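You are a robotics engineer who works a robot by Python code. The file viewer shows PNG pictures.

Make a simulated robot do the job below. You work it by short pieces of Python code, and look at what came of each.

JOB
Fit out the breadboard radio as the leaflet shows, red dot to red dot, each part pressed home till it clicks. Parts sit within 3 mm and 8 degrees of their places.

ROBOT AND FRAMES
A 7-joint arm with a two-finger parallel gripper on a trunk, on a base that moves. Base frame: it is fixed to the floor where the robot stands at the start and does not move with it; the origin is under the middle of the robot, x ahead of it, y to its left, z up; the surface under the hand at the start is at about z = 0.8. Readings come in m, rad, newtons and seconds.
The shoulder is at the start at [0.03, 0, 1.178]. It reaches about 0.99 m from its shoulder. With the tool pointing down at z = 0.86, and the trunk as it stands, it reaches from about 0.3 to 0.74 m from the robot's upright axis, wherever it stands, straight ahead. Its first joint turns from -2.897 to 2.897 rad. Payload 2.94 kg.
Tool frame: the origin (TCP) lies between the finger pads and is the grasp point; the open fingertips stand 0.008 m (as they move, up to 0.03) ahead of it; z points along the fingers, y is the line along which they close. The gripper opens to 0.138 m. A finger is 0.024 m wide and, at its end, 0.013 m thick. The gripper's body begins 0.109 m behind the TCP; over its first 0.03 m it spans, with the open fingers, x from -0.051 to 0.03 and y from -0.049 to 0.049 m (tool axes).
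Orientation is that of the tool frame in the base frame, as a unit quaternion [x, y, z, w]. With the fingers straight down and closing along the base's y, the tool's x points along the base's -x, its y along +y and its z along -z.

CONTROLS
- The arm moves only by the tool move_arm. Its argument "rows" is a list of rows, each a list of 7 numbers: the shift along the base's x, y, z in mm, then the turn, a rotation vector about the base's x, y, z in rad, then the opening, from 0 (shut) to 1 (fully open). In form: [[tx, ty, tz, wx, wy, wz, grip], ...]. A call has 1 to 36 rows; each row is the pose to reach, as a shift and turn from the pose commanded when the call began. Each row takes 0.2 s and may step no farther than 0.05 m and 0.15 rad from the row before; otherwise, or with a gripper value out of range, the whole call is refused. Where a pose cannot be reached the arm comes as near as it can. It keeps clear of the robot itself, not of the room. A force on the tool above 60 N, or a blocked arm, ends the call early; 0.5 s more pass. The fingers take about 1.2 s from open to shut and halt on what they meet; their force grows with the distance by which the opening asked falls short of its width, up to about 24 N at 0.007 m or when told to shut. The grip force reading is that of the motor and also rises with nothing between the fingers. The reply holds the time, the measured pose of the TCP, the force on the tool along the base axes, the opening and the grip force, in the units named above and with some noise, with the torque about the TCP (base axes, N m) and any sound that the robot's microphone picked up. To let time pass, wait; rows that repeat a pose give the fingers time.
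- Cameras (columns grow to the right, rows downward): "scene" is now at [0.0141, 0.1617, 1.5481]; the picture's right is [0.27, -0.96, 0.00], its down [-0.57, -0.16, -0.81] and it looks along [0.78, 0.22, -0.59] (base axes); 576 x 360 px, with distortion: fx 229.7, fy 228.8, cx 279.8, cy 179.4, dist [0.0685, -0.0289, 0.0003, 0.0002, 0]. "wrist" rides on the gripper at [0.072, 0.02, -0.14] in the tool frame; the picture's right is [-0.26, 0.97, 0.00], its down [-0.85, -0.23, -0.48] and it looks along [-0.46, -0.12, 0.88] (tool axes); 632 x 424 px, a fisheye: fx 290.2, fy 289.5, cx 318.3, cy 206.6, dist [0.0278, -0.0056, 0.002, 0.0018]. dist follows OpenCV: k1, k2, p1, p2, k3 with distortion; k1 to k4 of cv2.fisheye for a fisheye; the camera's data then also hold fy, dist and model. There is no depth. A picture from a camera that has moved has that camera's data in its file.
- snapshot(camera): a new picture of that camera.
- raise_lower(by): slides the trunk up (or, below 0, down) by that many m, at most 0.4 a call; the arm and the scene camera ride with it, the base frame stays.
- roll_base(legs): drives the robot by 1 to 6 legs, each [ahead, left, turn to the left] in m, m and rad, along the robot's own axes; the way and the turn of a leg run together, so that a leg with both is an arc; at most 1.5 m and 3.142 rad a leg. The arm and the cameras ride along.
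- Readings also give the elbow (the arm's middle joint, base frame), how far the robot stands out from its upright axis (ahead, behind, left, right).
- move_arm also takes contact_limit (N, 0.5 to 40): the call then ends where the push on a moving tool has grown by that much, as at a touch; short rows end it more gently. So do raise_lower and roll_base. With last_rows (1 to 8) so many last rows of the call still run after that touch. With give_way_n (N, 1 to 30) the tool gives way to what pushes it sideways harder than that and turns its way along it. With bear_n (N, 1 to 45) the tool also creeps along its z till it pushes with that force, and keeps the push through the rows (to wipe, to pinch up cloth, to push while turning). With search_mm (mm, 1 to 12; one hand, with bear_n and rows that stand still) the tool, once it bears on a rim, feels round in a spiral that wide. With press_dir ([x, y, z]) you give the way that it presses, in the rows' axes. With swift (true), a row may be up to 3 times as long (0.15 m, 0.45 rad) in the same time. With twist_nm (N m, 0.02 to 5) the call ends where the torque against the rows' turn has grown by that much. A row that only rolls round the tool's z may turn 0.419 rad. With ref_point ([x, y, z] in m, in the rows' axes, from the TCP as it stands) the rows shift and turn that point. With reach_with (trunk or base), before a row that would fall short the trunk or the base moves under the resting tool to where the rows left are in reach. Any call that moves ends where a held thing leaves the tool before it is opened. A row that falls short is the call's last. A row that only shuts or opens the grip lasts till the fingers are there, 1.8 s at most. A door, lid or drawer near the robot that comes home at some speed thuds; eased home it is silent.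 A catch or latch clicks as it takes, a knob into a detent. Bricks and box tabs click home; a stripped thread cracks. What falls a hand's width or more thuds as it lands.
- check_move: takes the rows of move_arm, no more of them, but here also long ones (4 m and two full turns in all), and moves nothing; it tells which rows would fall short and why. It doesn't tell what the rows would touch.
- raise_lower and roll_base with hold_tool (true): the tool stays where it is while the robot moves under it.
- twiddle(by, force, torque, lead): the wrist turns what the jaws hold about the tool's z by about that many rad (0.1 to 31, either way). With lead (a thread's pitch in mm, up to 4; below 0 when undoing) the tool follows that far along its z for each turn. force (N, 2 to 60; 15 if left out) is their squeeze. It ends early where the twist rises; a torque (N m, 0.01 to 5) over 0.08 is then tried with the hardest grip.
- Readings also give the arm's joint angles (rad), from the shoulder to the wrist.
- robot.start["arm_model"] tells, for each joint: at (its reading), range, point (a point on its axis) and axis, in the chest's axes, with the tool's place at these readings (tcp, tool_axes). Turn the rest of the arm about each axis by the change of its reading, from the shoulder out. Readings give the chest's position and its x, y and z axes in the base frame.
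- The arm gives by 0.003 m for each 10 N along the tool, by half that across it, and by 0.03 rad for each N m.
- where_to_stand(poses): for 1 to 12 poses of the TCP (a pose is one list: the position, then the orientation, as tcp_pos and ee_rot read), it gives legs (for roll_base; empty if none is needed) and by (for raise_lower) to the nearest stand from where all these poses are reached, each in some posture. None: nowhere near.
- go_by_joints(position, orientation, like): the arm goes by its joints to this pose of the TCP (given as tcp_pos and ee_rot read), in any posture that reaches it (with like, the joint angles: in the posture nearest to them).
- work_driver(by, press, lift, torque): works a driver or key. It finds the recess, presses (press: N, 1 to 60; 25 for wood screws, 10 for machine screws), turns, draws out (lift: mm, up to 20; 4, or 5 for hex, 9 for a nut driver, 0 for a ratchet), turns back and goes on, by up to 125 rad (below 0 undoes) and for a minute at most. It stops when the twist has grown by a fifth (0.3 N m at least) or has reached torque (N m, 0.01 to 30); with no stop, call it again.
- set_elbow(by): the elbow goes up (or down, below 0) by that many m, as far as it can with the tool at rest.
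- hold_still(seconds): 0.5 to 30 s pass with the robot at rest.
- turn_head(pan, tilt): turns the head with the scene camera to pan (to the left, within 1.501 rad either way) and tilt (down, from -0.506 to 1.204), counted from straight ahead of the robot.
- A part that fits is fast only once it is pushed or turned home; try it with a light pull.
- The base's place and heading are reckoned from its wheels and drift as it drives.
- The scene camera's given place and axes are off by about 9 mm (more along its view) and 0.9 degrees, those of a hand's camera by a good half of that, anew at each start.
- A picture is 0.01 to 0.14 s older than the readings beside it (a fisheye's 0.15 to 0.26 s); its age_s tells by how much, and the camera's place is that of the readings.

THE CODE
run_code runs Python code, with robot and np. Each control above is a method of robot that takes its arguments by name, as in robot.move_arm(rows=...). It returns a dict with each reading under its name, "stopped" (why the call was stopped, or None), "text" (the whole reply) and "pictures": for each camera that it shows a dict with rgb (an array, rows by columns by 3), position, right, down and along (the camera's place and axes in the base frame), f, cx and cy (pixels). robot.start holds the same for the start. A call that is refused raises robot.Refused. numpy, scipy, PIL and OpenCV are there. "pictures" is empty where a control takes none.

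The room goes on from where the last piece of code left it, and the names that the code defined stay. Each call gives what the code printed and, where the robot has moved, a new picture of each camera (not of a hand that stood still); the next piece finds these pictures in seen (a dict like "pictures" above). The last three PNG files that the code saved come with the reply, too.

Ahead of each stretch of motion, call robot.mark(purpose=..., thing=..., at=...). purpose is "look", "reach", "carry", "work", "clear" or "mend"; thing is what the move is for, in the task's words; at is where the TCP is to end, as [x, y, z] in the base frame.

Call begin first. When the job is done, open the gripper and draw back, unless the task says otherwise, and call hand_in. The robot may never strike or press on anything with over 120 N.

Request:
begin()

```text
The code runs in /workdir/runs/start0.
time_s: 0.0
tcp_pos: [0.3669, 0.1967, 1.1188]
ee_rot: [0.0, 1.0, 0.0, 0.0]
contact_force: [-0.1, 0.3, 0.3]
torque: [-0.01, -0.02, 0.0]
gripper_width: 0.1377
gripper_force: 0.0
joint angles: [-0.745, 0.098, -0.23, 1.991, 0.026, 1.056, 0.504]
elbow: [0.081, 0.0414, 1.5332]
trunk travel left (down, up): [-0.399, 0.055]
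robot x, y, heading: [0.0002, 0.002, -0.0]
stands out: [0.417, 0.283, 0.29, 0.283]
chest position: [0.0007, 0.0001, 1.1781]
chest axes: [[1.0, 0.0, 0.0], [0.0, 1.0, 0.0], [0.0, 0.0, 1.0]]
head pan, tilt: [0.276, 0.628]
at 0 s; pictures: scene, wrist
```

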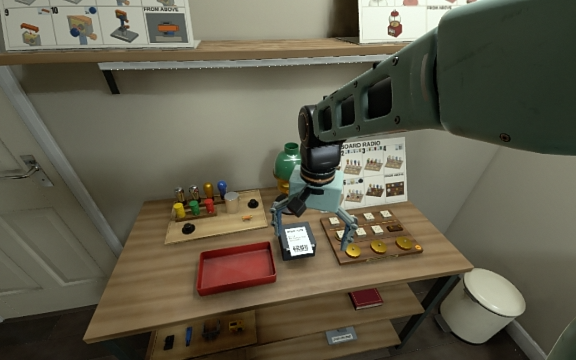

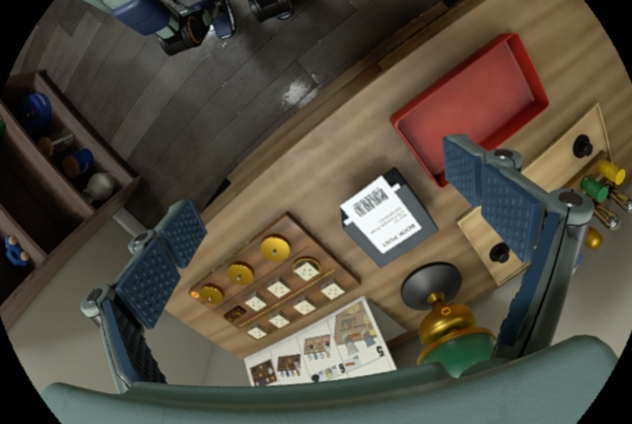

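```python
import cv2, json
from PIL import Image
st=robot.start
print(st.keys())
for k,v in st['pictures'].items():
    print(k,{a:(b if a!='rgb' else b.shape) for a,b in v.items()})
print(st['arm_model'])
def crop(p,box,s,name,rot=0):
    im=Image.fromarray(p['rgb'] if isinstance(p,dict) else p).crop(box)
    im=im.resize((int(im.width*s),int(im.height*s)),Image.BICUBIC)
    if rot: im=im.rotate(rot,expand=True,resample=Image.BICUBIC)
    im.save(name)
crop(st['pictures']['scene'],(140,120,450,310),4,'a.png')
crop(st['pictures']['wrist'],(170,190,420,410),5,'b.png',180)
print([m for m in dir(robot) if not m.startswith('_')])
```

```text
dict_keys(['stopped', 'text', 'time_s', 'tcp_pos', 'ee_rot', 'contact_force', 'torque', 'gripper_width', 'gripper_force', 'joint angles', 'elbow', 'trunk travel left (down, up)', 'robot x, y, heading', 'stands out', 'chest position', 'chest axes', 'head pan, tilt', 'pictures', 'arm_model'])
scene {'position': array([0.0141, 0.1617, 1.5481]), 'right': array([ 0.2729, -0.9621,  0.    ]), 'down': array([-0.5652, -0.1603, -0.8092]), 'along': array([ 0.7785,  0.2208, -0.5875]), 'f': 229.7, 'cx': 279.8, 'cy': 179.4, 'fy': 228.8, 'dist': array([ 0.0685, -0.0289,  0.0003,  0.0002,  0.    ]), 'model': 'radial', 'age_s': 0.094, 'rgb': (360, 576, 3)}
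wrist {'position': array([0.2939, 0.2175, 1.2583]), 'right': array([ 0.2622,  0.9651, -0.0012]), 'down': array([ 0.8488, -0.23  ,  0.476 ]), 'along': array([ 0.4591, -0.1258, -0.8794]), 'f': 290.2, 'cx': 318.3, 'cy': 206.6, 'fy': 289.5, 'dist': array([ 0.0278, -0.0056,  0.002 ,  0.0018]), 'model': 'fisheye', 'age_s': 0.187, 'rgb': (424, 632, 3)}
{'at': [-0.74526, 0.09791, -0.22951, 1.99072, 0.02566, 1.05575, 0.50405], 'range': [[-2.86234, 2.86234], [-1.46608, 2.05949], [-2.56563, 2.56563], [0.03491, 2.56563], [-2.86234, 2.86234], [-2.00713, 2.00713], [-3.00197, 3.00197]], 'point': [[0.03, 0.0, -0.14], [0.03, 0.0, 0.0], [0.0378, 0.0072, 0.1075], [0.0855, 0.0406, 0.355], [0.1852, 0.0966, 0.3296], [0.3665, 0.1966, 0.2123], [0.3665, 0.1967, 0.1423]], 'axis': [[0.0, 0.0, -1.0], [-0.6782, 0.7349, 0.0], [0.0718, 0.0662, 0.9952], [-0.4939, 0.8692, -0.0222], [0.7619, 0.4204, -0.4927], [-0.483, 0.8756, 0.0001], [-0.0001, 0.0001, -1.0]], 'slides': [False, False, False, False, False, False, False], 'tcp': [0.3665, 0.1967, -0.0597], 'tool_axes': [[-1.0, 0.0, 0.0001], [0.0, 1.0, 0.0001], [-0.0001, 0.0001, -1.0]]}
['Refused', 'start']
at 0 s; pictures: a.png, b.png
```

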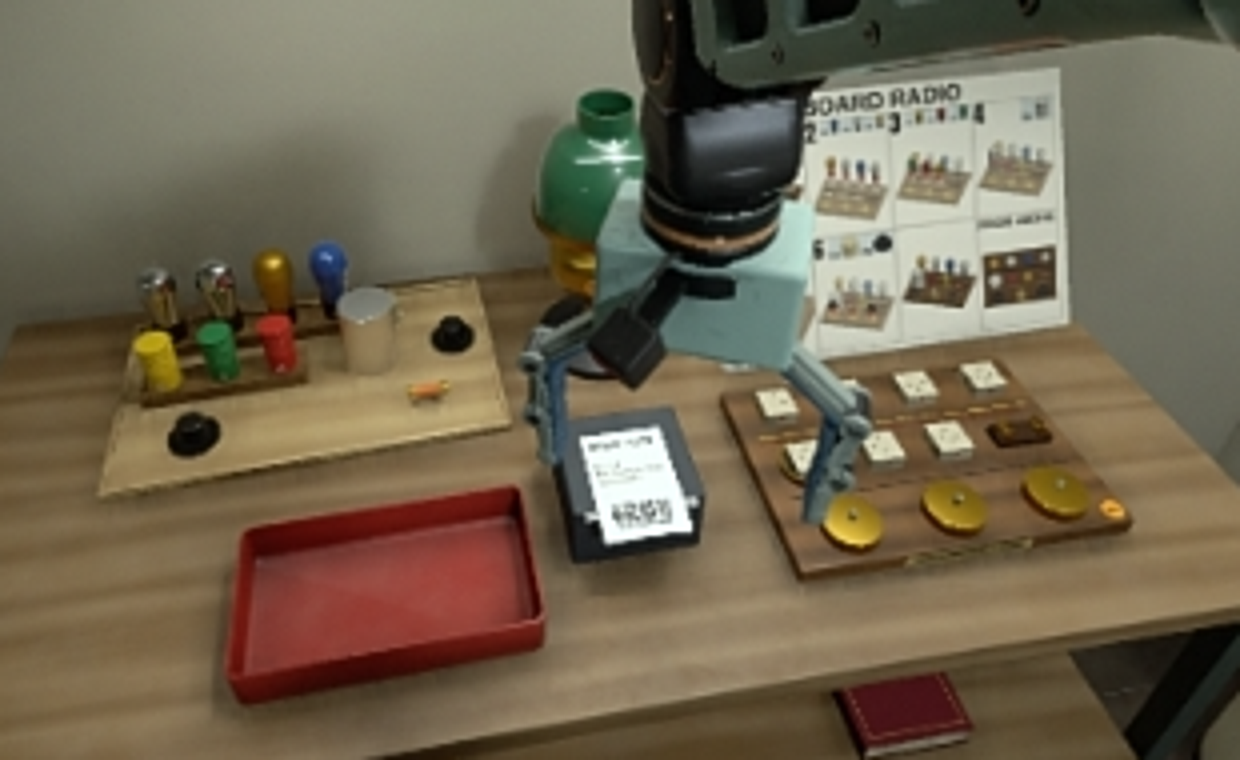

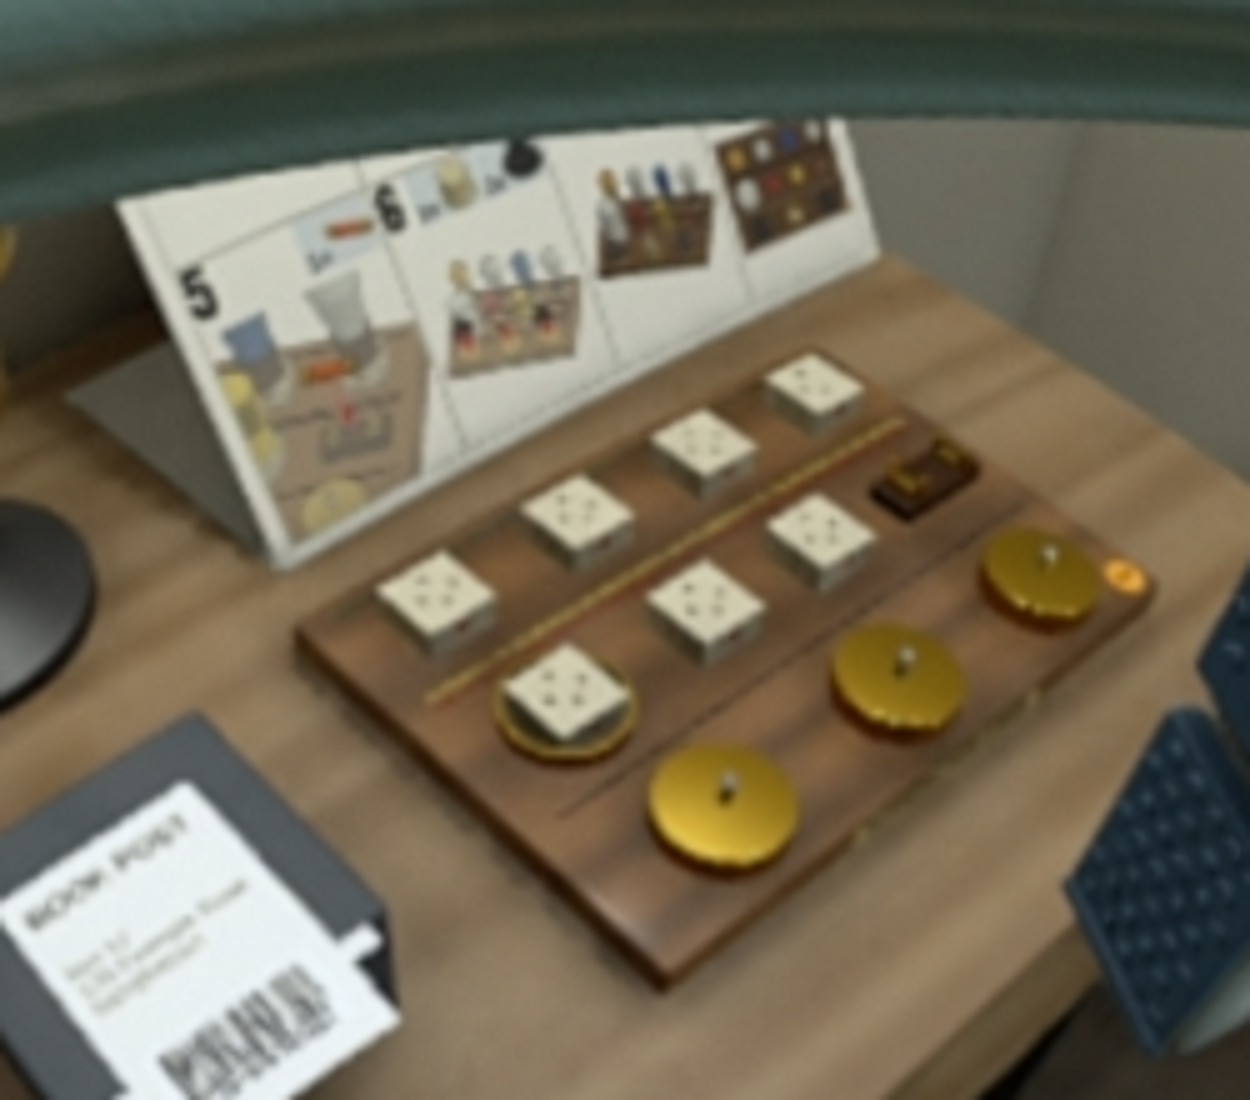

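```python
from scipy.spatial.transform import Rotation as Rot
from scipy.optimize import least_squares
np.set_printoptions(precision=4,suppress=True,linewidth=160)
def Kof(p): return np.array([[p['f'],0,p['cx']],[0,p['fy'],p['cy']],[0,0,1.]])
def Rof(p):
    M=np.array([p['right'],p['down'],p['along']]).T
    u,s,vt=np.linalg.svd(M); return u@vt
def ray(p,uv):
    uv=np.array(uv,float).reshape(-1,1,2)
    if p['model']=='fisheye':
        x=(uv[:,0,0]-p['cx'])/p['f']; y=(uv[:,0,1]-p['cy'])/p['fy']
        td=np.hypot(x,y); t=td.copy(); k=p['dist']
        for _ in range(20): t=td/(1+k[0]*t**2+k[1]*t**4+k[2]*t**6+k[3]*t**8)
        s=np.sin(t)/np.maximum(td,1e-9)
        d=np.c_[x*s,y*s,np.cos(t)]
    else:
        n=cv2.undistortPoints(uv,Kof(p),np.array(p['dist'])).reshape(-1,2)
        d=np.c_[n,np.ones(len(n))]; d/=np.linalg.norm(d,axis=1)[:,None]
    return d@Rof(p).T
def proj(p,X):
    X=np.array(X,float); sh=X.shape[:-1]; c=(X.reshape(-1,3)-p['position'])@Rof(p); k=p['dist']
    if p['model']=='fisheye':
        r=np.hypot(c[:,0],c[:,1]); t=np.arctan2(r,c[:,2])
        td=t*(1+k[0]*t**2+k[1]*t**4+k[2]*t**6+k[3]*t**8); s=td/np.maximum(r,1e-12)
        x=c[:,0]*s;y=c[:,1]*s
    else:
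        a=c[:,0]/c[:,2]; b=c[:,1]/c[:,2]; r2=a*a+b*b
        g=1+k[0]*r2+k[1]*r2**2+k[4]*r2**3
        x=a*g+2*k[2]*a*b+k[3]*(r2+2*a*a); y=b*g+k[2]*(r2+2*b*b)+2*k[3]*a*b
    return np.c_[x*p['f']+p['cx'],y*p['fy']+p['cy']].reshape(*sh,2)
def onz(p,uv,z):
    d=ray(p,uv); t=(z-p['position'][2])/d[:,2]
    return (p['position']+d*t[:,None]).squeeze()
def tri(obs):
    A=np.zeros((3,3));b=np.zeros(3)
    for p,uv in obs:
        d=ray(p,uv)[0]; M=np.eye(3)-np.outer(d,d); A+=M; b+=M@p['position']
    X=np.linalg.solve(A,b)
    return X,[np.round(proj(p,X)-np.array(uv),1) for p,uv in obs]
def snap(cam,n=6):
    ps=[robot.snapshot(camera=cam)['pictures'][cam] for _ in range(n)]
    q=dict(ps[-1]); q['fl']=np.mean([p['rgb'].astype(np.float32) for p in ps],0); q['rgb']=np.clip(q['fl']+.5,0,255).astype(np.uint8)
    for k in ('position','right','down','along'): q[k]=np.mean([p[k] for p in ps],0)
    q['sd']=np.std([p['position'] for p in ps],0)
    return q
import time
t=time.time()
r=robot.snapshot(camera='scene'); print(r['text'],r.keys())
S0=snap('scene');W0=snap('wrist'); print(time.time()-t, W0['sd'])
def sc(u,v): return (140+u/4-.375,120+v/4-.375)
def wc(u,v): return (420-u/5-.6,410-v/5-.6)
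for n,a,b in [('bFL',(803,572),(665,975)),('bFR',(1131,518),(1155,585)),('bBL',(722,394),(298,630)),('shaftL',(852,514),(729,779)),('shaftM',(959,497),(906,654)),('shaftR',(1066,484),(1050,552)),('s1',(776,401),(437,594)),('s4',(982,374),(813,384)),('leafBR',(1069,324),(880,255))]:
    print(n,tri([(S0,sc(*a)),(W0,wc(*b))]))
for n,a in [('trayFL',(100,494)),('trayFR',(510,428)),('trayBR',(474,280)),('knob1',(193,440)),('knob2',(452,340)),('res',(427,395)),('can',(370,360)),('yel',(162,385)),('red',(282,366)),('blue',(335,320)),('redtrayFL',(237,703)),('redtrayFR',(543,647)),('book',(575,563)),('book',(698,545)),('lamp',(590,345))]:
    print(n,onz(S0,sc(*a),0.805))
crop(S0,(0,0,576,360),2.5,'a.png')
crop(W0,(440,70,632,300),5,'b.png',180)
crop(S0,(160,170,280,250),10,'c.png')
```

```text
taken dict_keys(['stopped', 'text', 'taken', 'pictures'])
20.815119743347168 [0. 0. 0.]
bFL (array([0.5075, 0.1012, 0.8655]), [array([-2.4,  1.8]), array([-3.2,  5.5])])
bFR (array([ 0.6581, -0.1804,  0.8428]), [array([-1. ,  3.4]), array([-0.1,  5.6])])
bBL (array([0.707 , 0.1889, 0.8479]), [array([-1. ,  2.3]), array([-0.3,  5.2])])
shaftL (array([0.5694, 0.0619, 0.8761]), [array([-1.3,  2. ]), array([-1.1,  4.8])])
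shaftM (array([ 0.621 , -0.0305,  0.8655]), [array([-1.1,  2.7]), array([-0.4,  5.4])])
shaftR (array([ 0.6743, -0.1284,  0.8535]), [array([-0.7,  2.9]), array([0.1, 5. ])])
s1 (array([0.7047, 0.1337, 0.8549]), [array([-0.8,  2.4]), array([0.2, 5.2])])
s4 (array([ 0.8137, -0.0731,  0.8455]), [array([-0.1,  2.7]), array([1.2, 4.5])])
leafBR (array([ 0.969 , -0.1886,  0.8127]), [array([0.3, 2.5]), array([1.4, 3.6])])
trayFL [0.4641 0.7595 0.805 ]
trayFR [0.652 0.399 0.805]
trayBR [0.881  0.5244 0.805 ]
knob1 [0.5481 0.7133 0.805 ]
knob2 [0.7655 0.5096 0.805 ]
res [0.6733 0.5032 0.805 ]
can [0.7077 0.5885 0.805 ]
yel [0.6094 0.7935 0.805 ]
red [0.6717 0.6811 0.805 ]
blue [0.761  0.6603 0.805 ]
redtrayFL [0.3176 0.5172 0.805 ]
redtrayFR [0.4271 0.2945 0.805 ]
book [0.5123 0.2894 0.805 ]
book [0.5627 0.1836 0.805 ]
lamp [0.8017 0.349  0.805 ]
at 0 s; pictures: a.png, b.png, c.png
```

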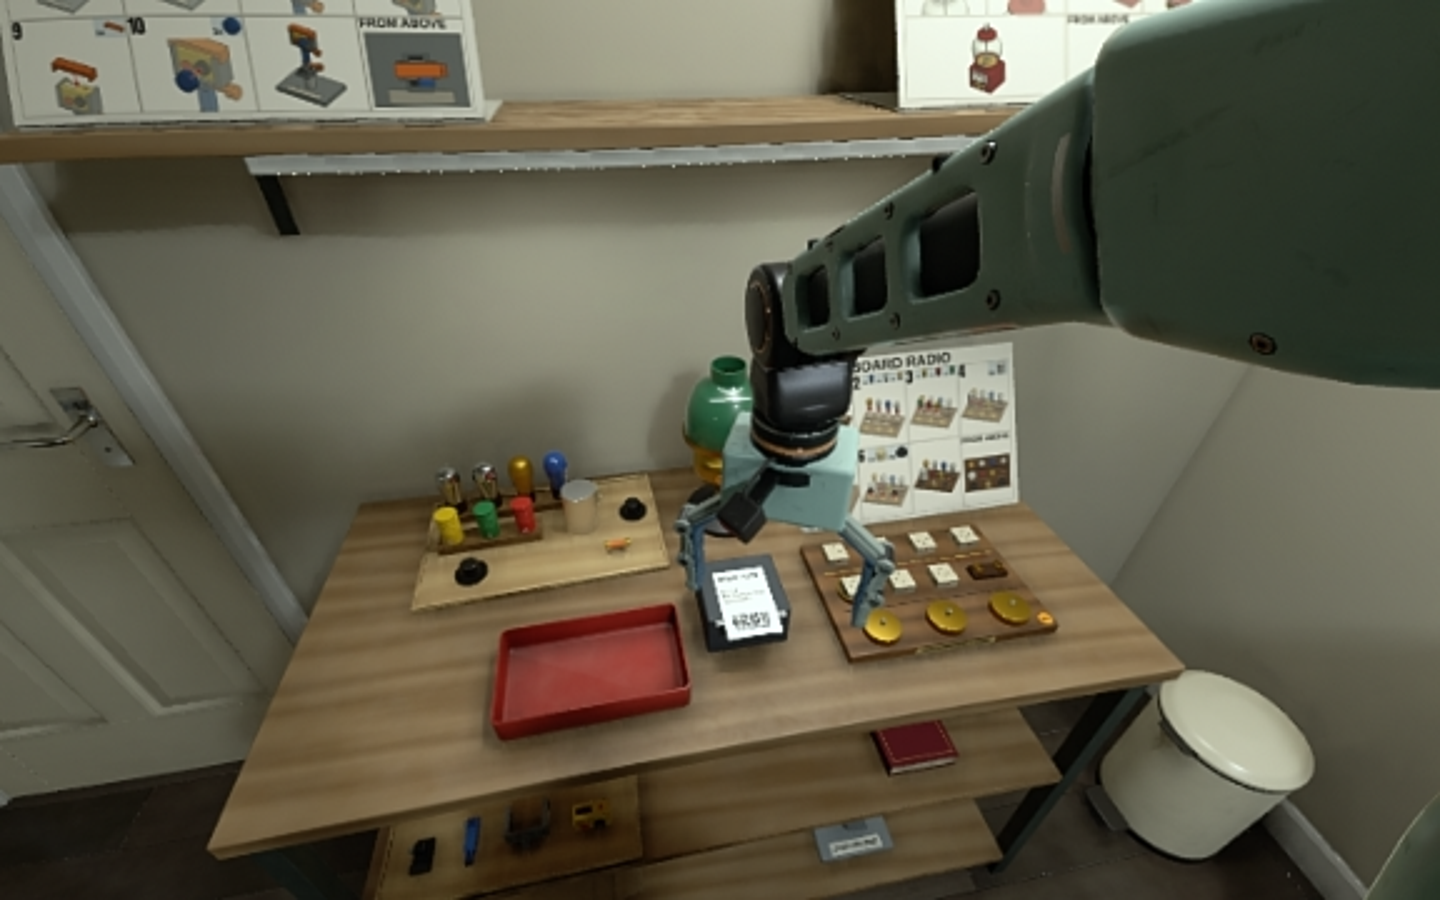

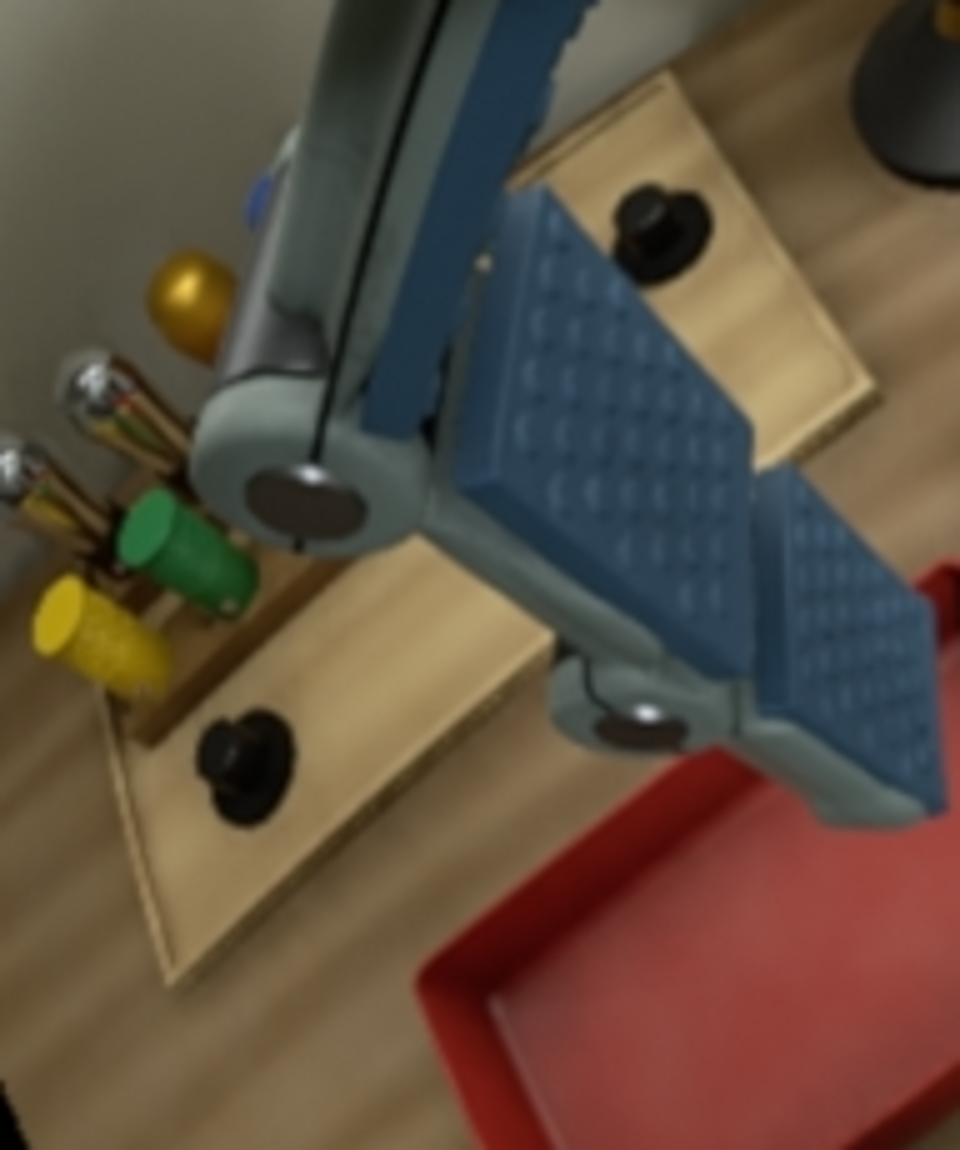

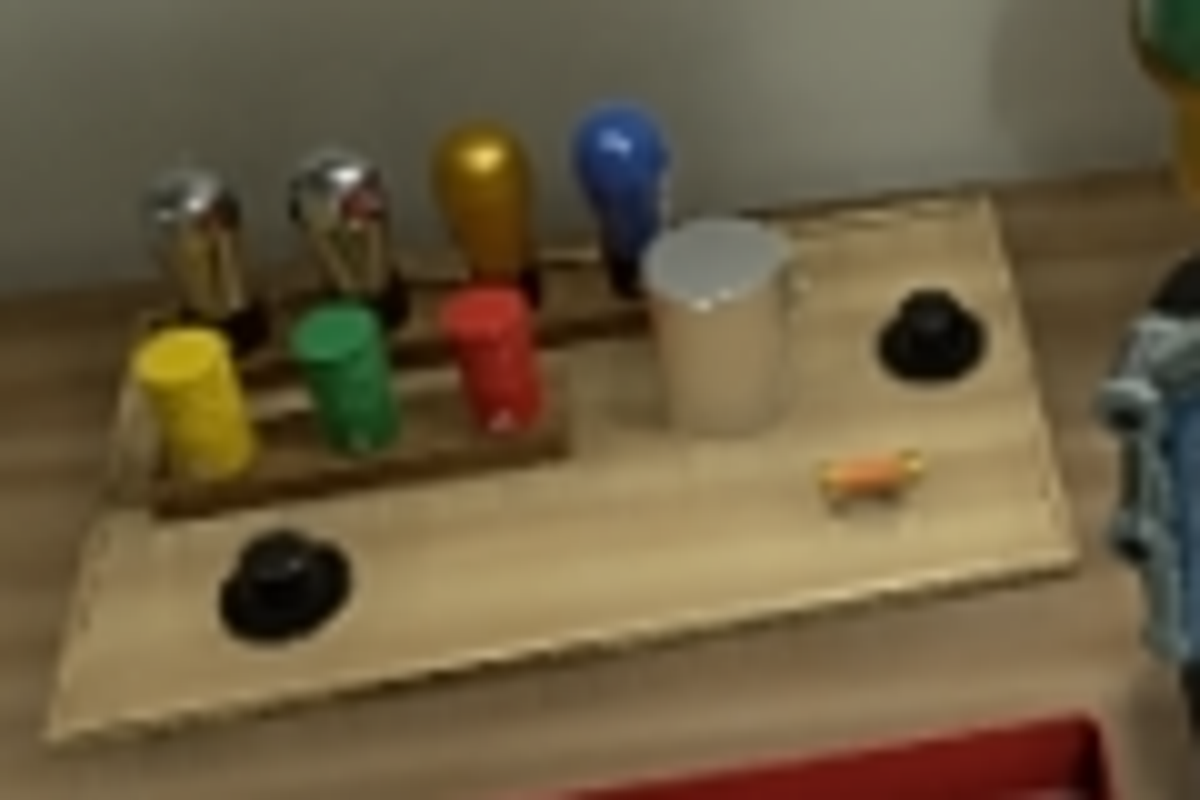

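```python
def s25(u,v): return (u/2.5-.3,v/2.5-.3)
A=onz(S0,s25(209,850),0.8);B=onz(S0,s25(1184,666),0.8);C=onz(S0,s25(360,504),0.8);D=onz(S0,s25(1025,505),0.8)
print(A,B,C,D); e=(A-B)[:2]; e/=np.linalg.norm(e); n=np.array([e[1],-e[0]]); print(e,n,np.degrees(np.arctan2(n[1],n[0])), n@A[:2], n@C[:2])
for nme,a,z in [('knob1',(193,440),.81),('knob2',(452,340),.81),('res',(427,395),.81),('can',(370,360),.805),('yel',(162,385),.82),('red',(282,366),.82),('blue',(335,315),.82),('sil1',(172,335),.82),('s1',(776,401),.835),('s4',(982,374),.835),('shaftR',(1066,484),.84),('shaftL',(852,514),.84),('lamp',(590,345),.81),('leafBR',(1069,324),.8),('leafBL',(722,370),.8)]:
    X=onz(S0,sc(*a),z); print(nme,X,round(n@X[:2],3),round(e@X[:2],3))
# lower shelves
for z in (0.6,0.5,0.4,0.3,0.2):
    print(z,[ (round(n@X[:2],3),round(e@X[:2],3)) for X in (onz(S0,s25(1060,778),z),onz(S0,s25(1002,855),z))])
print((round(n@B[:2],3),round(e@B[:2],3)),(round(n@A[:2],3),round(e@A[:2],3)))
def topmap(p,c,ang,w,h,z,ppm):
    nn=np.array([np.cos(ang),np.sin(ang),0]); ee=np.array([-np.sin(ang),np.cos(ang),0])
    a,b=np.meshgrid((np.arange(int(w*ppm))-w*ppm/2)/ppm,(np.arange(int(h*ppm))-h*ppm/2)/ppm)
    X=np.array([c[0],c[1],z])-a[...,None]*ee-b[...,None]*nn
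    uv=proj(p,X).astype(np.float32)
    return cv2.remap(p['rgb'],uv[...,0],uv[...,1],cv2.INTER_CUBIC)
ang=np.arctan2(n[1],n[0])
Image.fromarray(topmap(W0,(0.6,0.3),ang,1.4,0.9,0.8,900)).save('a.png')
Image.fromarray(topmap(S0,(0.6,0.3),ang,1.4,0.9,0.8,900)).save('b.png')
crop(W0,(0,0,632,424),2.2,'c.png')
```

```text
[0.1289 0.7591 0.8   ] [ 0.6865 -0.363   0.8   ] [0.6536 1.024  0.8   ] [ 0.9997 -0.2077  0.8   ]
[-0.445   0.8955] [0.8955 0.445 ] 26.42341396528383 0.45325325190487536 1.0409769639224302
knob1 [0.5445 0.7096 0.81  ] 0.803 0.393
knob2 [0.7604 0.5073 0.81  ] 0.907 0.116
res [0.6688 0.5009 0.81  ] 0.822 0.151
can [0.7077 0.5885 0.805 ] 0.896 0.212
yel [0.5974 0.7808 0.82  ] 0.882 0.433
red [0.6585 0.6706 0.82  ] 0.888 0.308
blue [0.7542 0.6545 0.82  ] 0.967 0.251
sil1 [0.6713 0.8196 0.82  ] 0.966 0.435
s1 [0.7398 0.1309 0.835 ] 0.721 -0.212
s4 [ 0.8432 -0.0784  0.835 ] 0.72 -0.445
shaftR [ 0.7027 -0.1387  0.84  ] 0.568 -0.437
shaftL [0.6098 0.0521 0.84  ] 0.569 -0.225
lamp [0.7964 0.3477 0.81  ] 0.868 -0.043
leafBR [ 1.0045 -0.1962  0.8   ] 0.812 -0.623
leafBL [0.8078 0.1933 0.8   ] 0.809 -0.186
0.6 [(np.float64(0.416), np.float64(-0.487)), (np.float64(0.339), np.float64(-0.338))]
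0.5 [(np.float64(0.451), np.float64(-0.553)), (np.float64(0.366), np.float64(-0.388))]
0.4 [(np.float64(0.486), np.float64(-0.619)), (np.float64(0.393), np.float64(-0.438))]
0.3 [(np.float64(0.521), np.float64(-0.685)), (np.float64(0.42), np.float64(-0.488))]
0.2 [(np.float64(0.557), np.float64(-0.751)), (np.float64(0.447), np.float64(-0.539))]
(np.float64(0.453), np.float64(-0.631)) (np.float64(0.453), np.float64(0.622))
at 0 s; pictures: a.png, b.png, c.png
```

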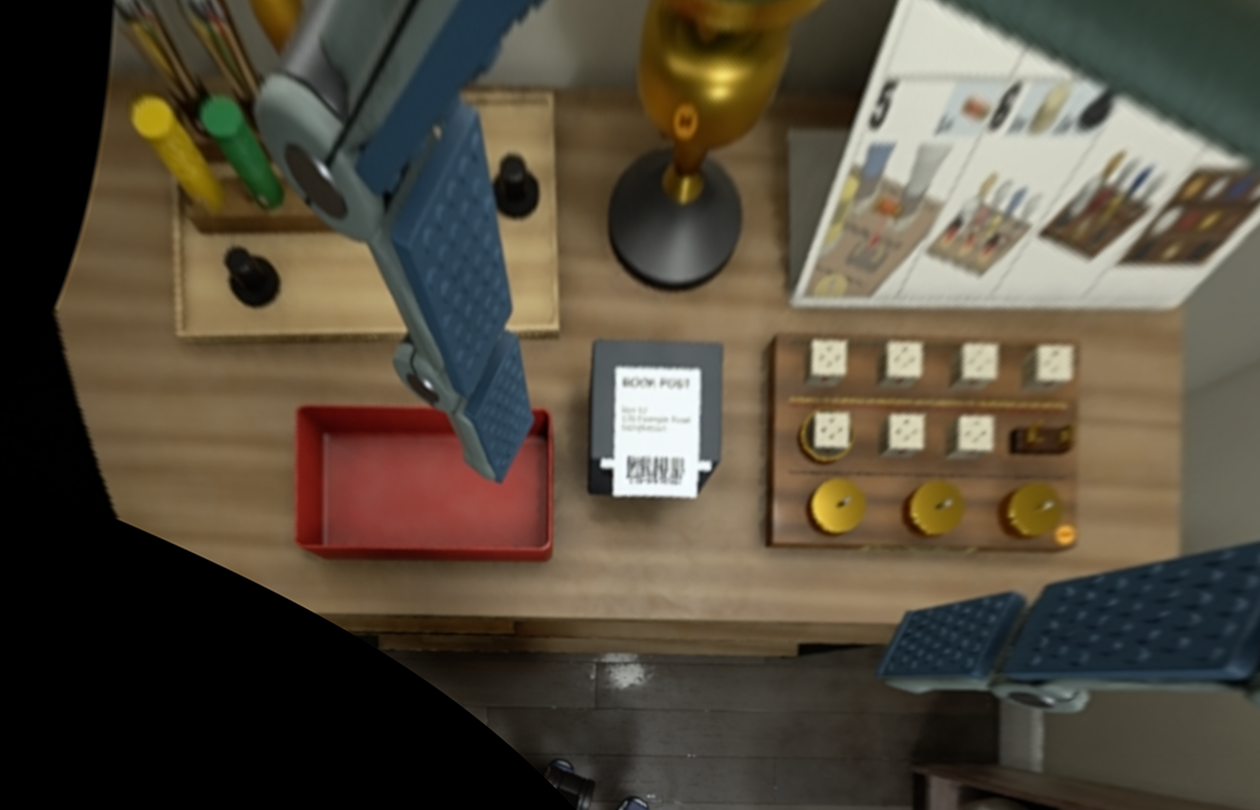

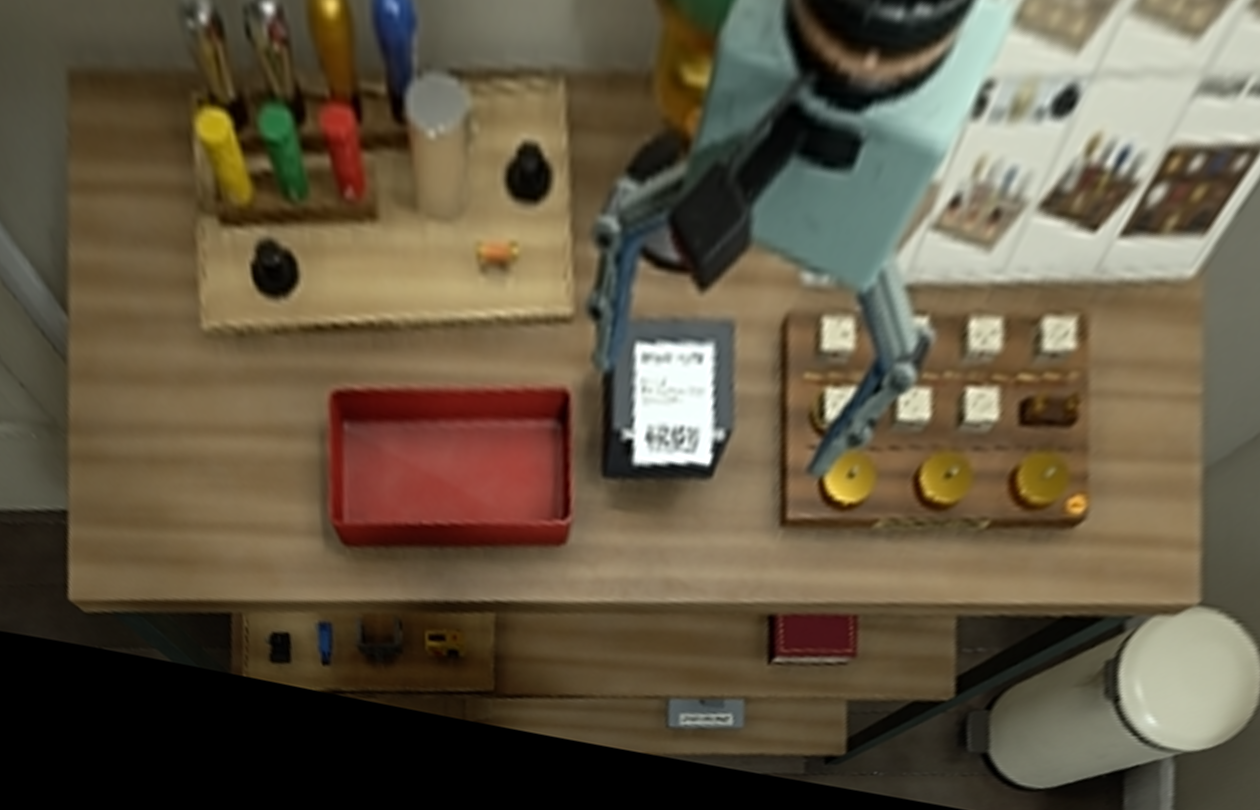

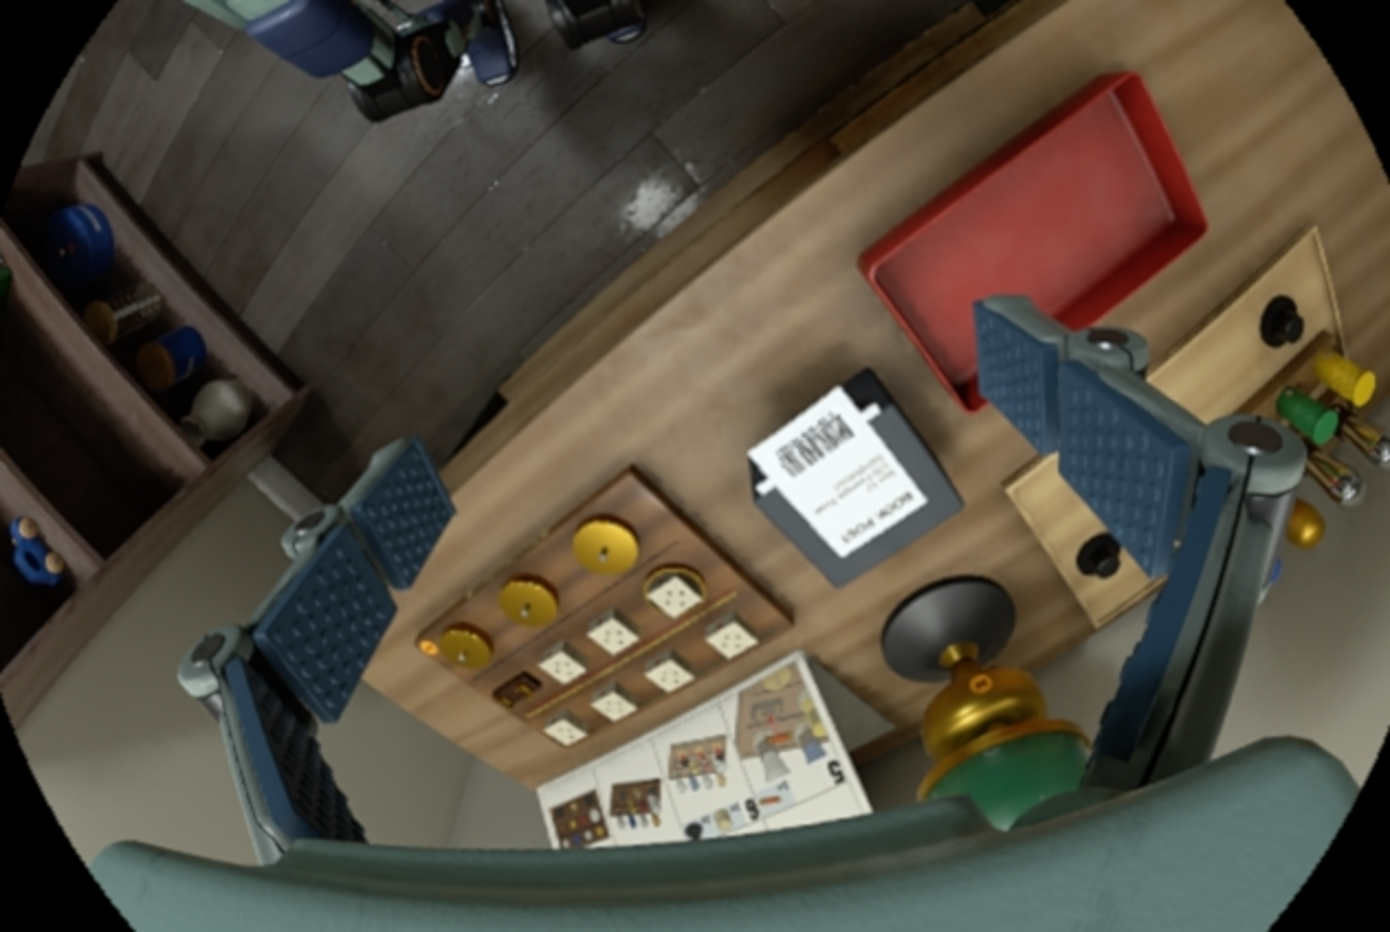

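```python
TH=np.radians(26.0)
N_=np.array([np.cos(TH),np.sin(TH),0]);E_=np.array([-np.sin(TH),np.cos(TH),0]);Z_=np.array([0,0,1.])
RT=np.array([N_,E_,Z_]).T   # table->base
def T2B(x): return np.array(x,float)@RT.T
def B2T(x): return np.array(x,float)@RT
tgt=T2B([0.122,0.13,0])[:2]-np.array(st['robot x, y, heading'][:2])
V=np.array([[np.sin(TH),-(1-np.cos(TH))],[1-np.cos(TH),np.sin(TH)]])/TH
al=np.linalg.solve(V,tgt); print(al)
robot.mark(purpose='reach',thing='breadboard radio and its parts',at=T2B([0.49,0.327,1.119]).tolist())
last=robot.roll_base(legs=[[float(al[0]),float(al[1]),float(TH)]])
print(last['text'])
S1=snap('scene');W1=snap('wrist')
crop(S1,(0,0,576,360),2.5,'a.png')
crop(W1,(150,130,480,400),4,'b.png',180)
```

```text
[0.0898 0.1535]
time_s: 2.1
tcp_pos: [0.2924, 0.5058, 1.1182]
ee_rot: [-0.227, 0.974, 0.0, 0.0]
contact_force: [0.2, -0.2, 0.4]
torque: [0.04, 0.0, -0.01]
gripper_width: 0.1377
gripper_force: 0.2
joint angles: [-0.745, 0.098, -0.229, 1.99, 0.024, 1.056, 0.504]
elbow: [0.1098, 0.2432, 1.5305]
trunk travel left (down, up): [-0.399, 0.055]
robot x, y, heading: [0.05, 0.1715, 0.461]
stands out: [0.417, 0.283, 0.289, 0.283]
chest position: [0.0507, 0.1679, 1.1781]
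chest axes: [[0.897, 0.4419, 0.0], [-0.4419, 0.897, 0.0002], [0.0001, -0.0002, 1.0]]
head pan, tilt: [0.276, 0.628]
at 2 s; pictures: scene, wrist, a.png, b.png
```

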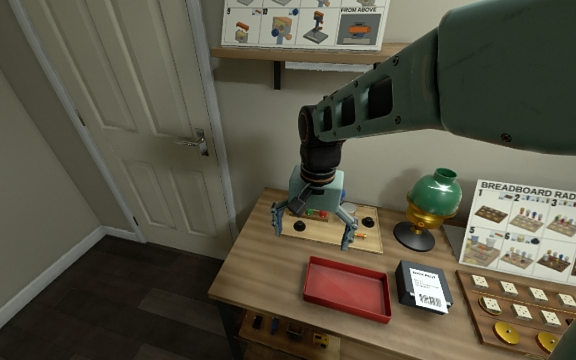

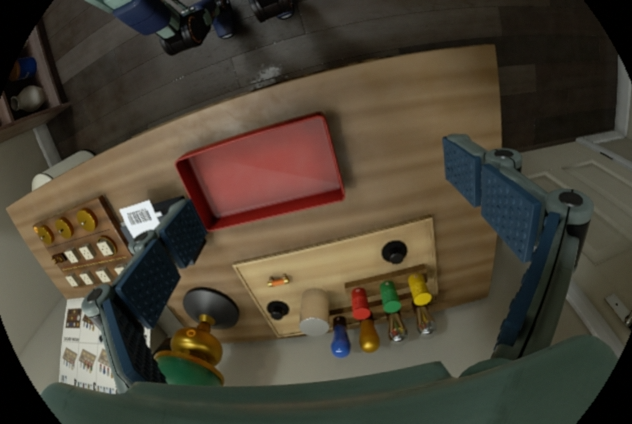

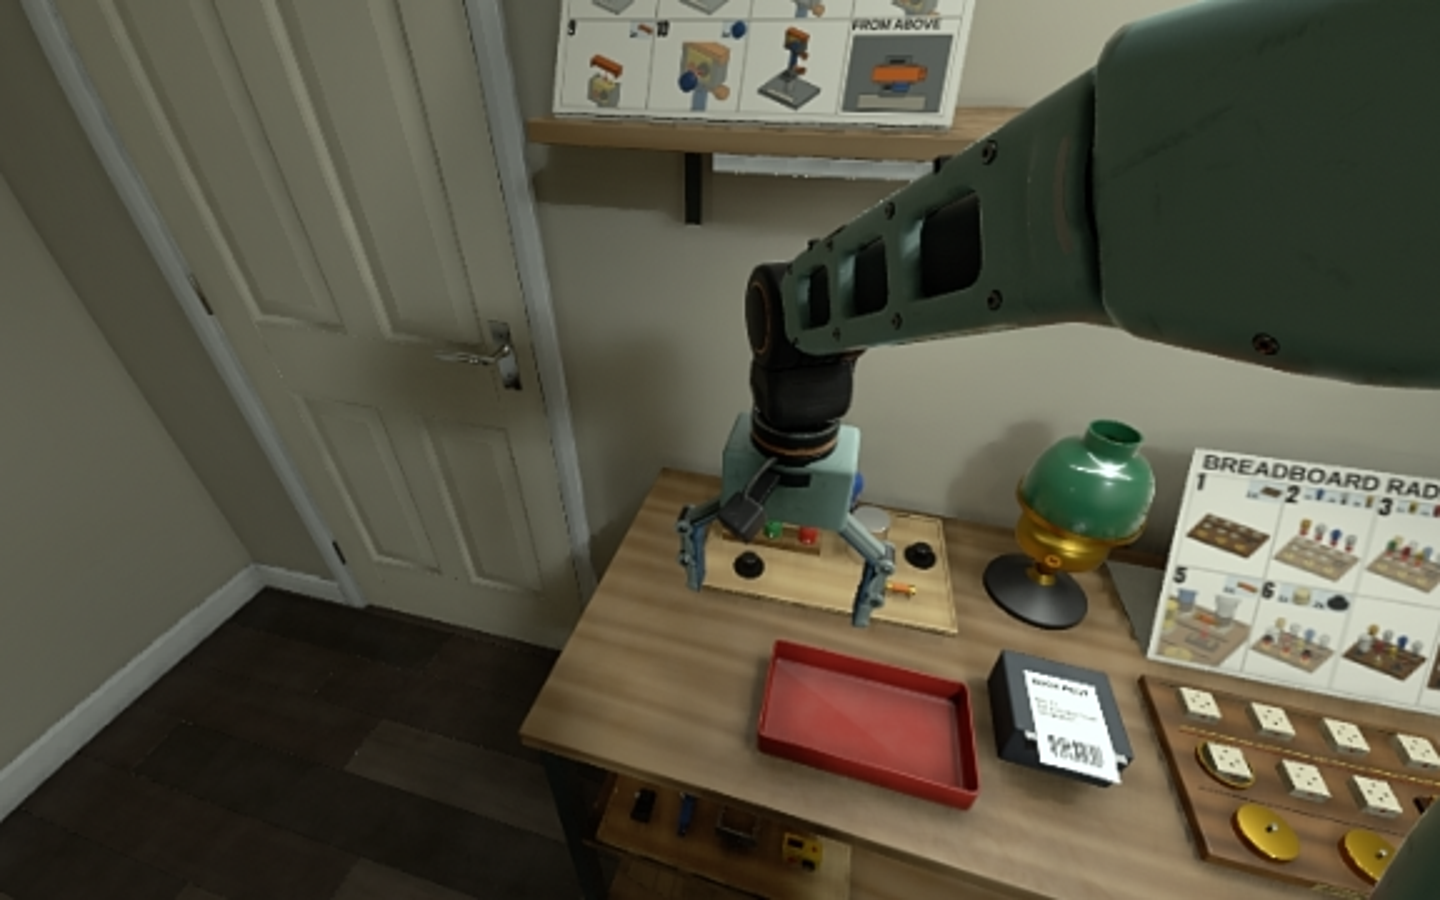

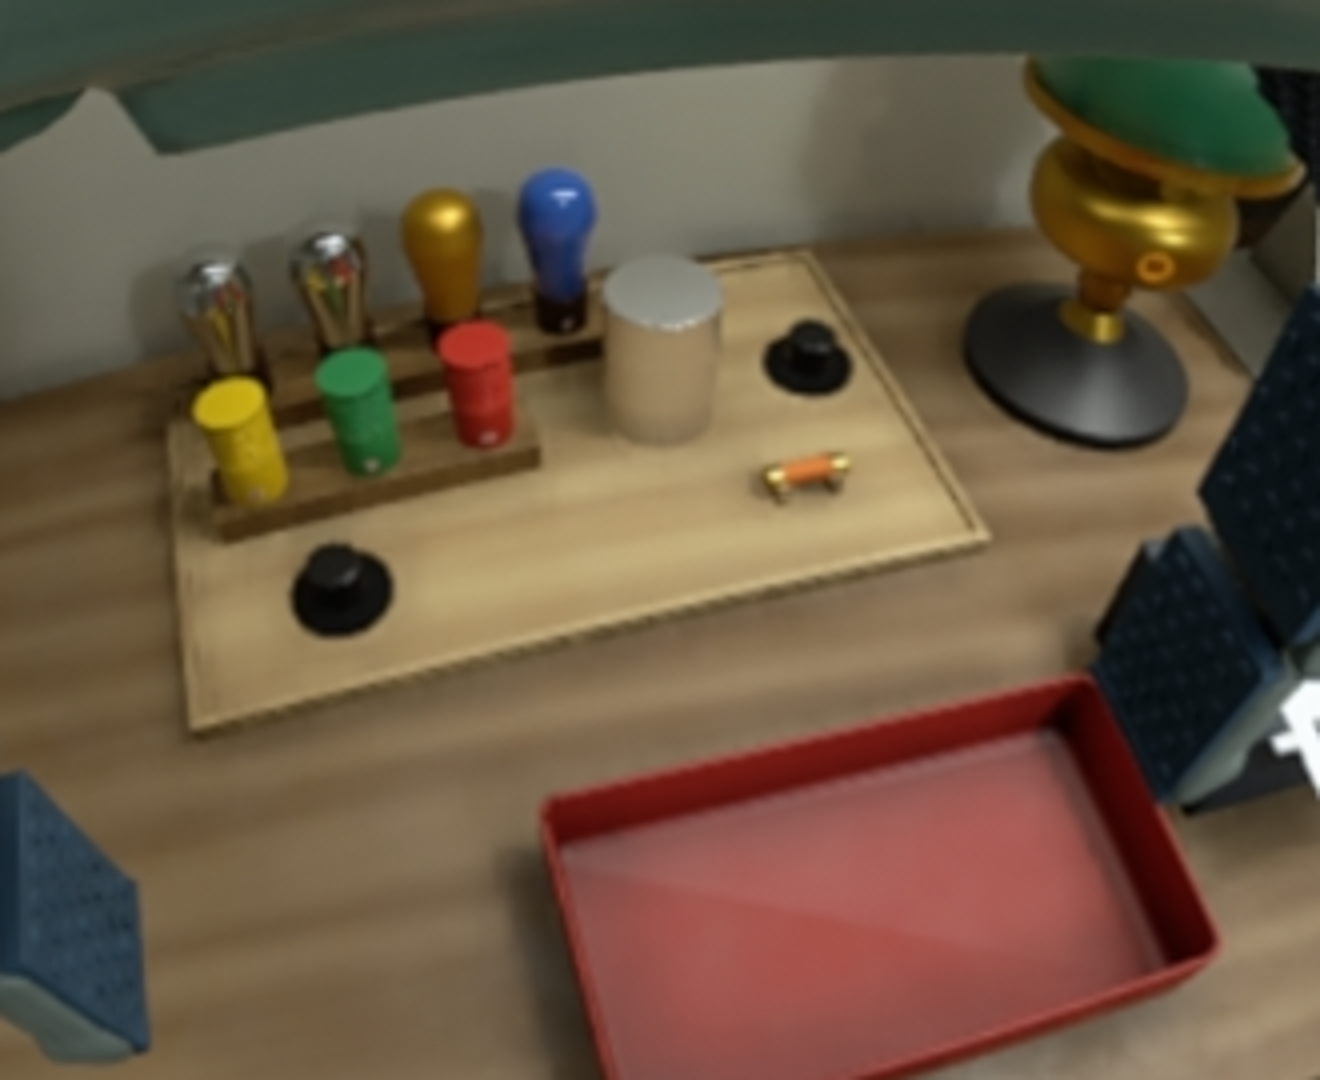

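```python
from scipy.spatial.transform import Slerp
R0=np.diag([-1.,1,-1])
def RR(psi,alpha):  # tool orientation in the table frame, degrees
    return Rot.from_euler('z',psi,degrees=True).as_matrix()@Rot.from_euler('y',-alpha,degrees=True).as_matrix()@R0
def meas(r=None):
    r=r or last
    return B2T(r['tcp_pos']),RT.T@Rot.from_quat(r['ee_rot']).as_matrix()
cmd={}
cmd['p'],cmd['R']=meas(); cmd['g']=1.0
GW=0.138
def mkrows(poses):
    rows=[]
    for p,R,g in poses:
        rows.append([*map(float,T2B(np.array(p)-cmd['p'])*1000),*map(float,T2B(Rot.from_matrix(R@cmd['R'].T).as_rotvec())),float(np.clip(g,0,1))])
    return rows
def path(wps,step=0.045,rstep=0.13,blend=0.6,ease=1.5):
    """smooth path through waypoints (p,R,g); corners rounded; eased ends"""
    P=[cmd['p']]+[np.array(w[0],float) for w in wps]; Rs=[cmd['R']]+[w[1] for w in wps]; G=[cmd['g']]+[w[2] for w in wps]
    V=np.array([np.r_[p,Rot.from_matrix(R@Rs[0].T).as_rotvec(),g] for p,R,g in zip(P,Rs,G)])
    d=[max(np.linalg.norm(b[:3]-a[:3])/step,np.linalg.norm(b[3:6]-a[3:6])/rstep,abs(b[6]-a[6])/0.17,1e-3) for a,b in zip(V[:-1],V[1:])]
    s=np.r_[0,np.cumsum(d)]; L=s[-1]
    def lin(x): return np.array([np.interp(x,s,V[:,k]) for k in range(7)])
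    def at(x):
        for i in range(1,len(s)-1):
            b=min(blend,d[i-1]/2,d[i]/2)
            if abs(x-s[i])<b:
                t=(x-s[i]+b)/(2*b); return (1-t)**2*lin(s[i]-b)+2*t*(1-t)*V[i]+t*t*lin(s[i]+b)
        return lin(x)
    n=1
    while True:
        w=np.minimum(1,np.minimum(np.arange(n)+.7,n-np.arange(n)-.3)/ease)
        if w.sum()>=L: break
        n+=1
    xs=np.cumsum(w)/w.sum()*L
    return [(v[:3],Rot.from_rotvec(v[3:6]).as_matrix()@Rs[0],v[6]) for v in map(at,xs)]
def ang(R):
    y=R[:,1]; psi=np.degrees(np.arctan2(-y[0],y[1])); z=Rot.from_euler('z',-psi,degrees=True).apply(R[:,2])
    return np.round([psi,np.degrees(np.arctan2(z[0],-z[2])),np.degrees(np.arcsin(y[2]))],2)
KNOWN={'time_s','tcp_pos','ee_rot','contact_force','torque','gripper_width','gripper_force','joint angles','elbow','trunk travel left (down, up)','robot x, y, heading','stands out','chest position','chest axes','head pan, tilt'}
def rep(r):
    p,R=meas(r)
    print('t',r['time_s'],'p',p,'ang',ang(R),'F',np.round(B2T(r['contact_force']),1),'T',np.round(B2T(r['torque']),2),'w',r['gripper_width'],'gf',r['gripper_force'],'stop',r['stopped'])
    ex=[l for l in r['text'].split('\n') if l.split(':')[0] not in KNOWN]
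    print('   q',r['joint angles'],'base',r['robot x, y, heading'],'chest z',r['chest position'][2],ex)
def run(poses,**kw):
    global last
    last=robot.move_arm(rows=mkrows(poses),**kw)
    if last['stopped'] or any(k in kw for k in ('bear_n','give_way_n','search_mm')):
        cmd['p'],cmd['R']=meas(); cmd['g']=poses[-1][2]
    else: cmd['p'],cmd['R'],cmd['g']=np.array(poses[-1][0]),poses[-1][1],poses[-1][2]
    rep(last); return last
def chk(poses): print(robot.check_move(rows=mkrows(poses))['text'])
print(cmd, B2T([.05,.1715,0]))
def w1(u,v): return (480-u/4-.625,400-v/4-.625)
for nme,a,z in [('blue base',(561,313),.82),('red base',(486,425),.82),('yel base',(255,483),.82),('knob1',(343,592),.81),('knob2',(808,362),.81),('res',(806,470),.82),('lamp',(1076,362),.81),('can',(660,405),.805)]:
    print(nme,B2T(onz(W1,w1(*a),z)))
for z in (.88,.89,.9,.91,.92):
    print(z,[B2T(onz(W1,w1(*a),z))[:2] for a in [(557,207),(476,344),(662,292),(215,295)]])
chk([([0.68,-0.38,0.99],RR(0,35),1)])
for a in (30,35,40,45):
    print(a); chk([([0.955,0.45,0.90],RR(0,a),1)]); chk([([0.71,-0.44,0.92],RR(0,a),1)])
crop(S1,(330,190,470,290),9,'a.png')
```

```text
{'p': array([0.4845, 0.3264, 1.1182]), 'R': array([[-1.    , -0.0042,  0.    ],
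       [-0.0042,  1.    ,  0.    ],
       [ 0.    ,  0.    , -1.    ]]), 'g': 1.0} [0.1201 0.1322 0.    ]
blue base [0.9499 0.2531 0.82  ]
red base [0.868 0.312 0.82 ]
yel base [0.8639 0.439  0.82  ]
knob1 [0.7841 0.4012 0.81  ]
knob2 [0.883  0.1232 0.81  ]
res [0.7925 0.1584 0.82  ]
lamp [ 0.8533 -0.0416  0.81  ]
can [0.8729 0.2142 0.805 ]
0.88 [array([0.9727, 0.2474]), array([0.8648, 0.3114]), array([0.8798, 0.2121]), array([0.9565, 0.4425])]
0.89 [array([0.9579, 0.25  ]), array([0.8529, 0.3123]), array([0.8675, 0.2157]), array([0.9422, 0.4399])]
0.9 [array([0.9431, 0.2526]), array([0.841 , 0.3132]), array([0.8551, 0.2192]), array([0.9278, 0.4374])]
0.91 [array([0.9284, 0.2552]), array([0.8291, 0.3142]), array([0.8428, 0.2228]), array([0.9135, 0.4348])]
0.92 [array([0.9136, 0.2578]), array([0.8172, 0.3151]), array([0.8305, 0.2263]), array([0.8992, 0.4323])]
every row is in reach
30
would fall short: row 1 (row 1: the arm is stretched; short by 0.044 m and 0.035 rad; no clear posture reaches the last pose from here; it does with the base 0.1 m ahead and 0.0 to the left; it does with the tool turned by [0.454, -0.192, 0.192] rad about the base axes; with reach_with the robot looks for a place from which the rows are in reach)
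every row is in reach
35
would fall short: row 1 (row 1: the arm is stretched; short by 0.02 m and 0.017 rad; no clear posture reaches the last pose from here; it does with the base 0.1 m ahead and 0.0 to the left; it does with the tool turned by [0.436, -0.192, 0.209] rad about the base axes; with reach_with the robot looks for a place from which the rows are in reach)
every row is in reach
40
every row is in reach
every row is in reach
45
every row is in reach
every row is in reach
at 2 s; pictures: scene, wrist, a.png
```

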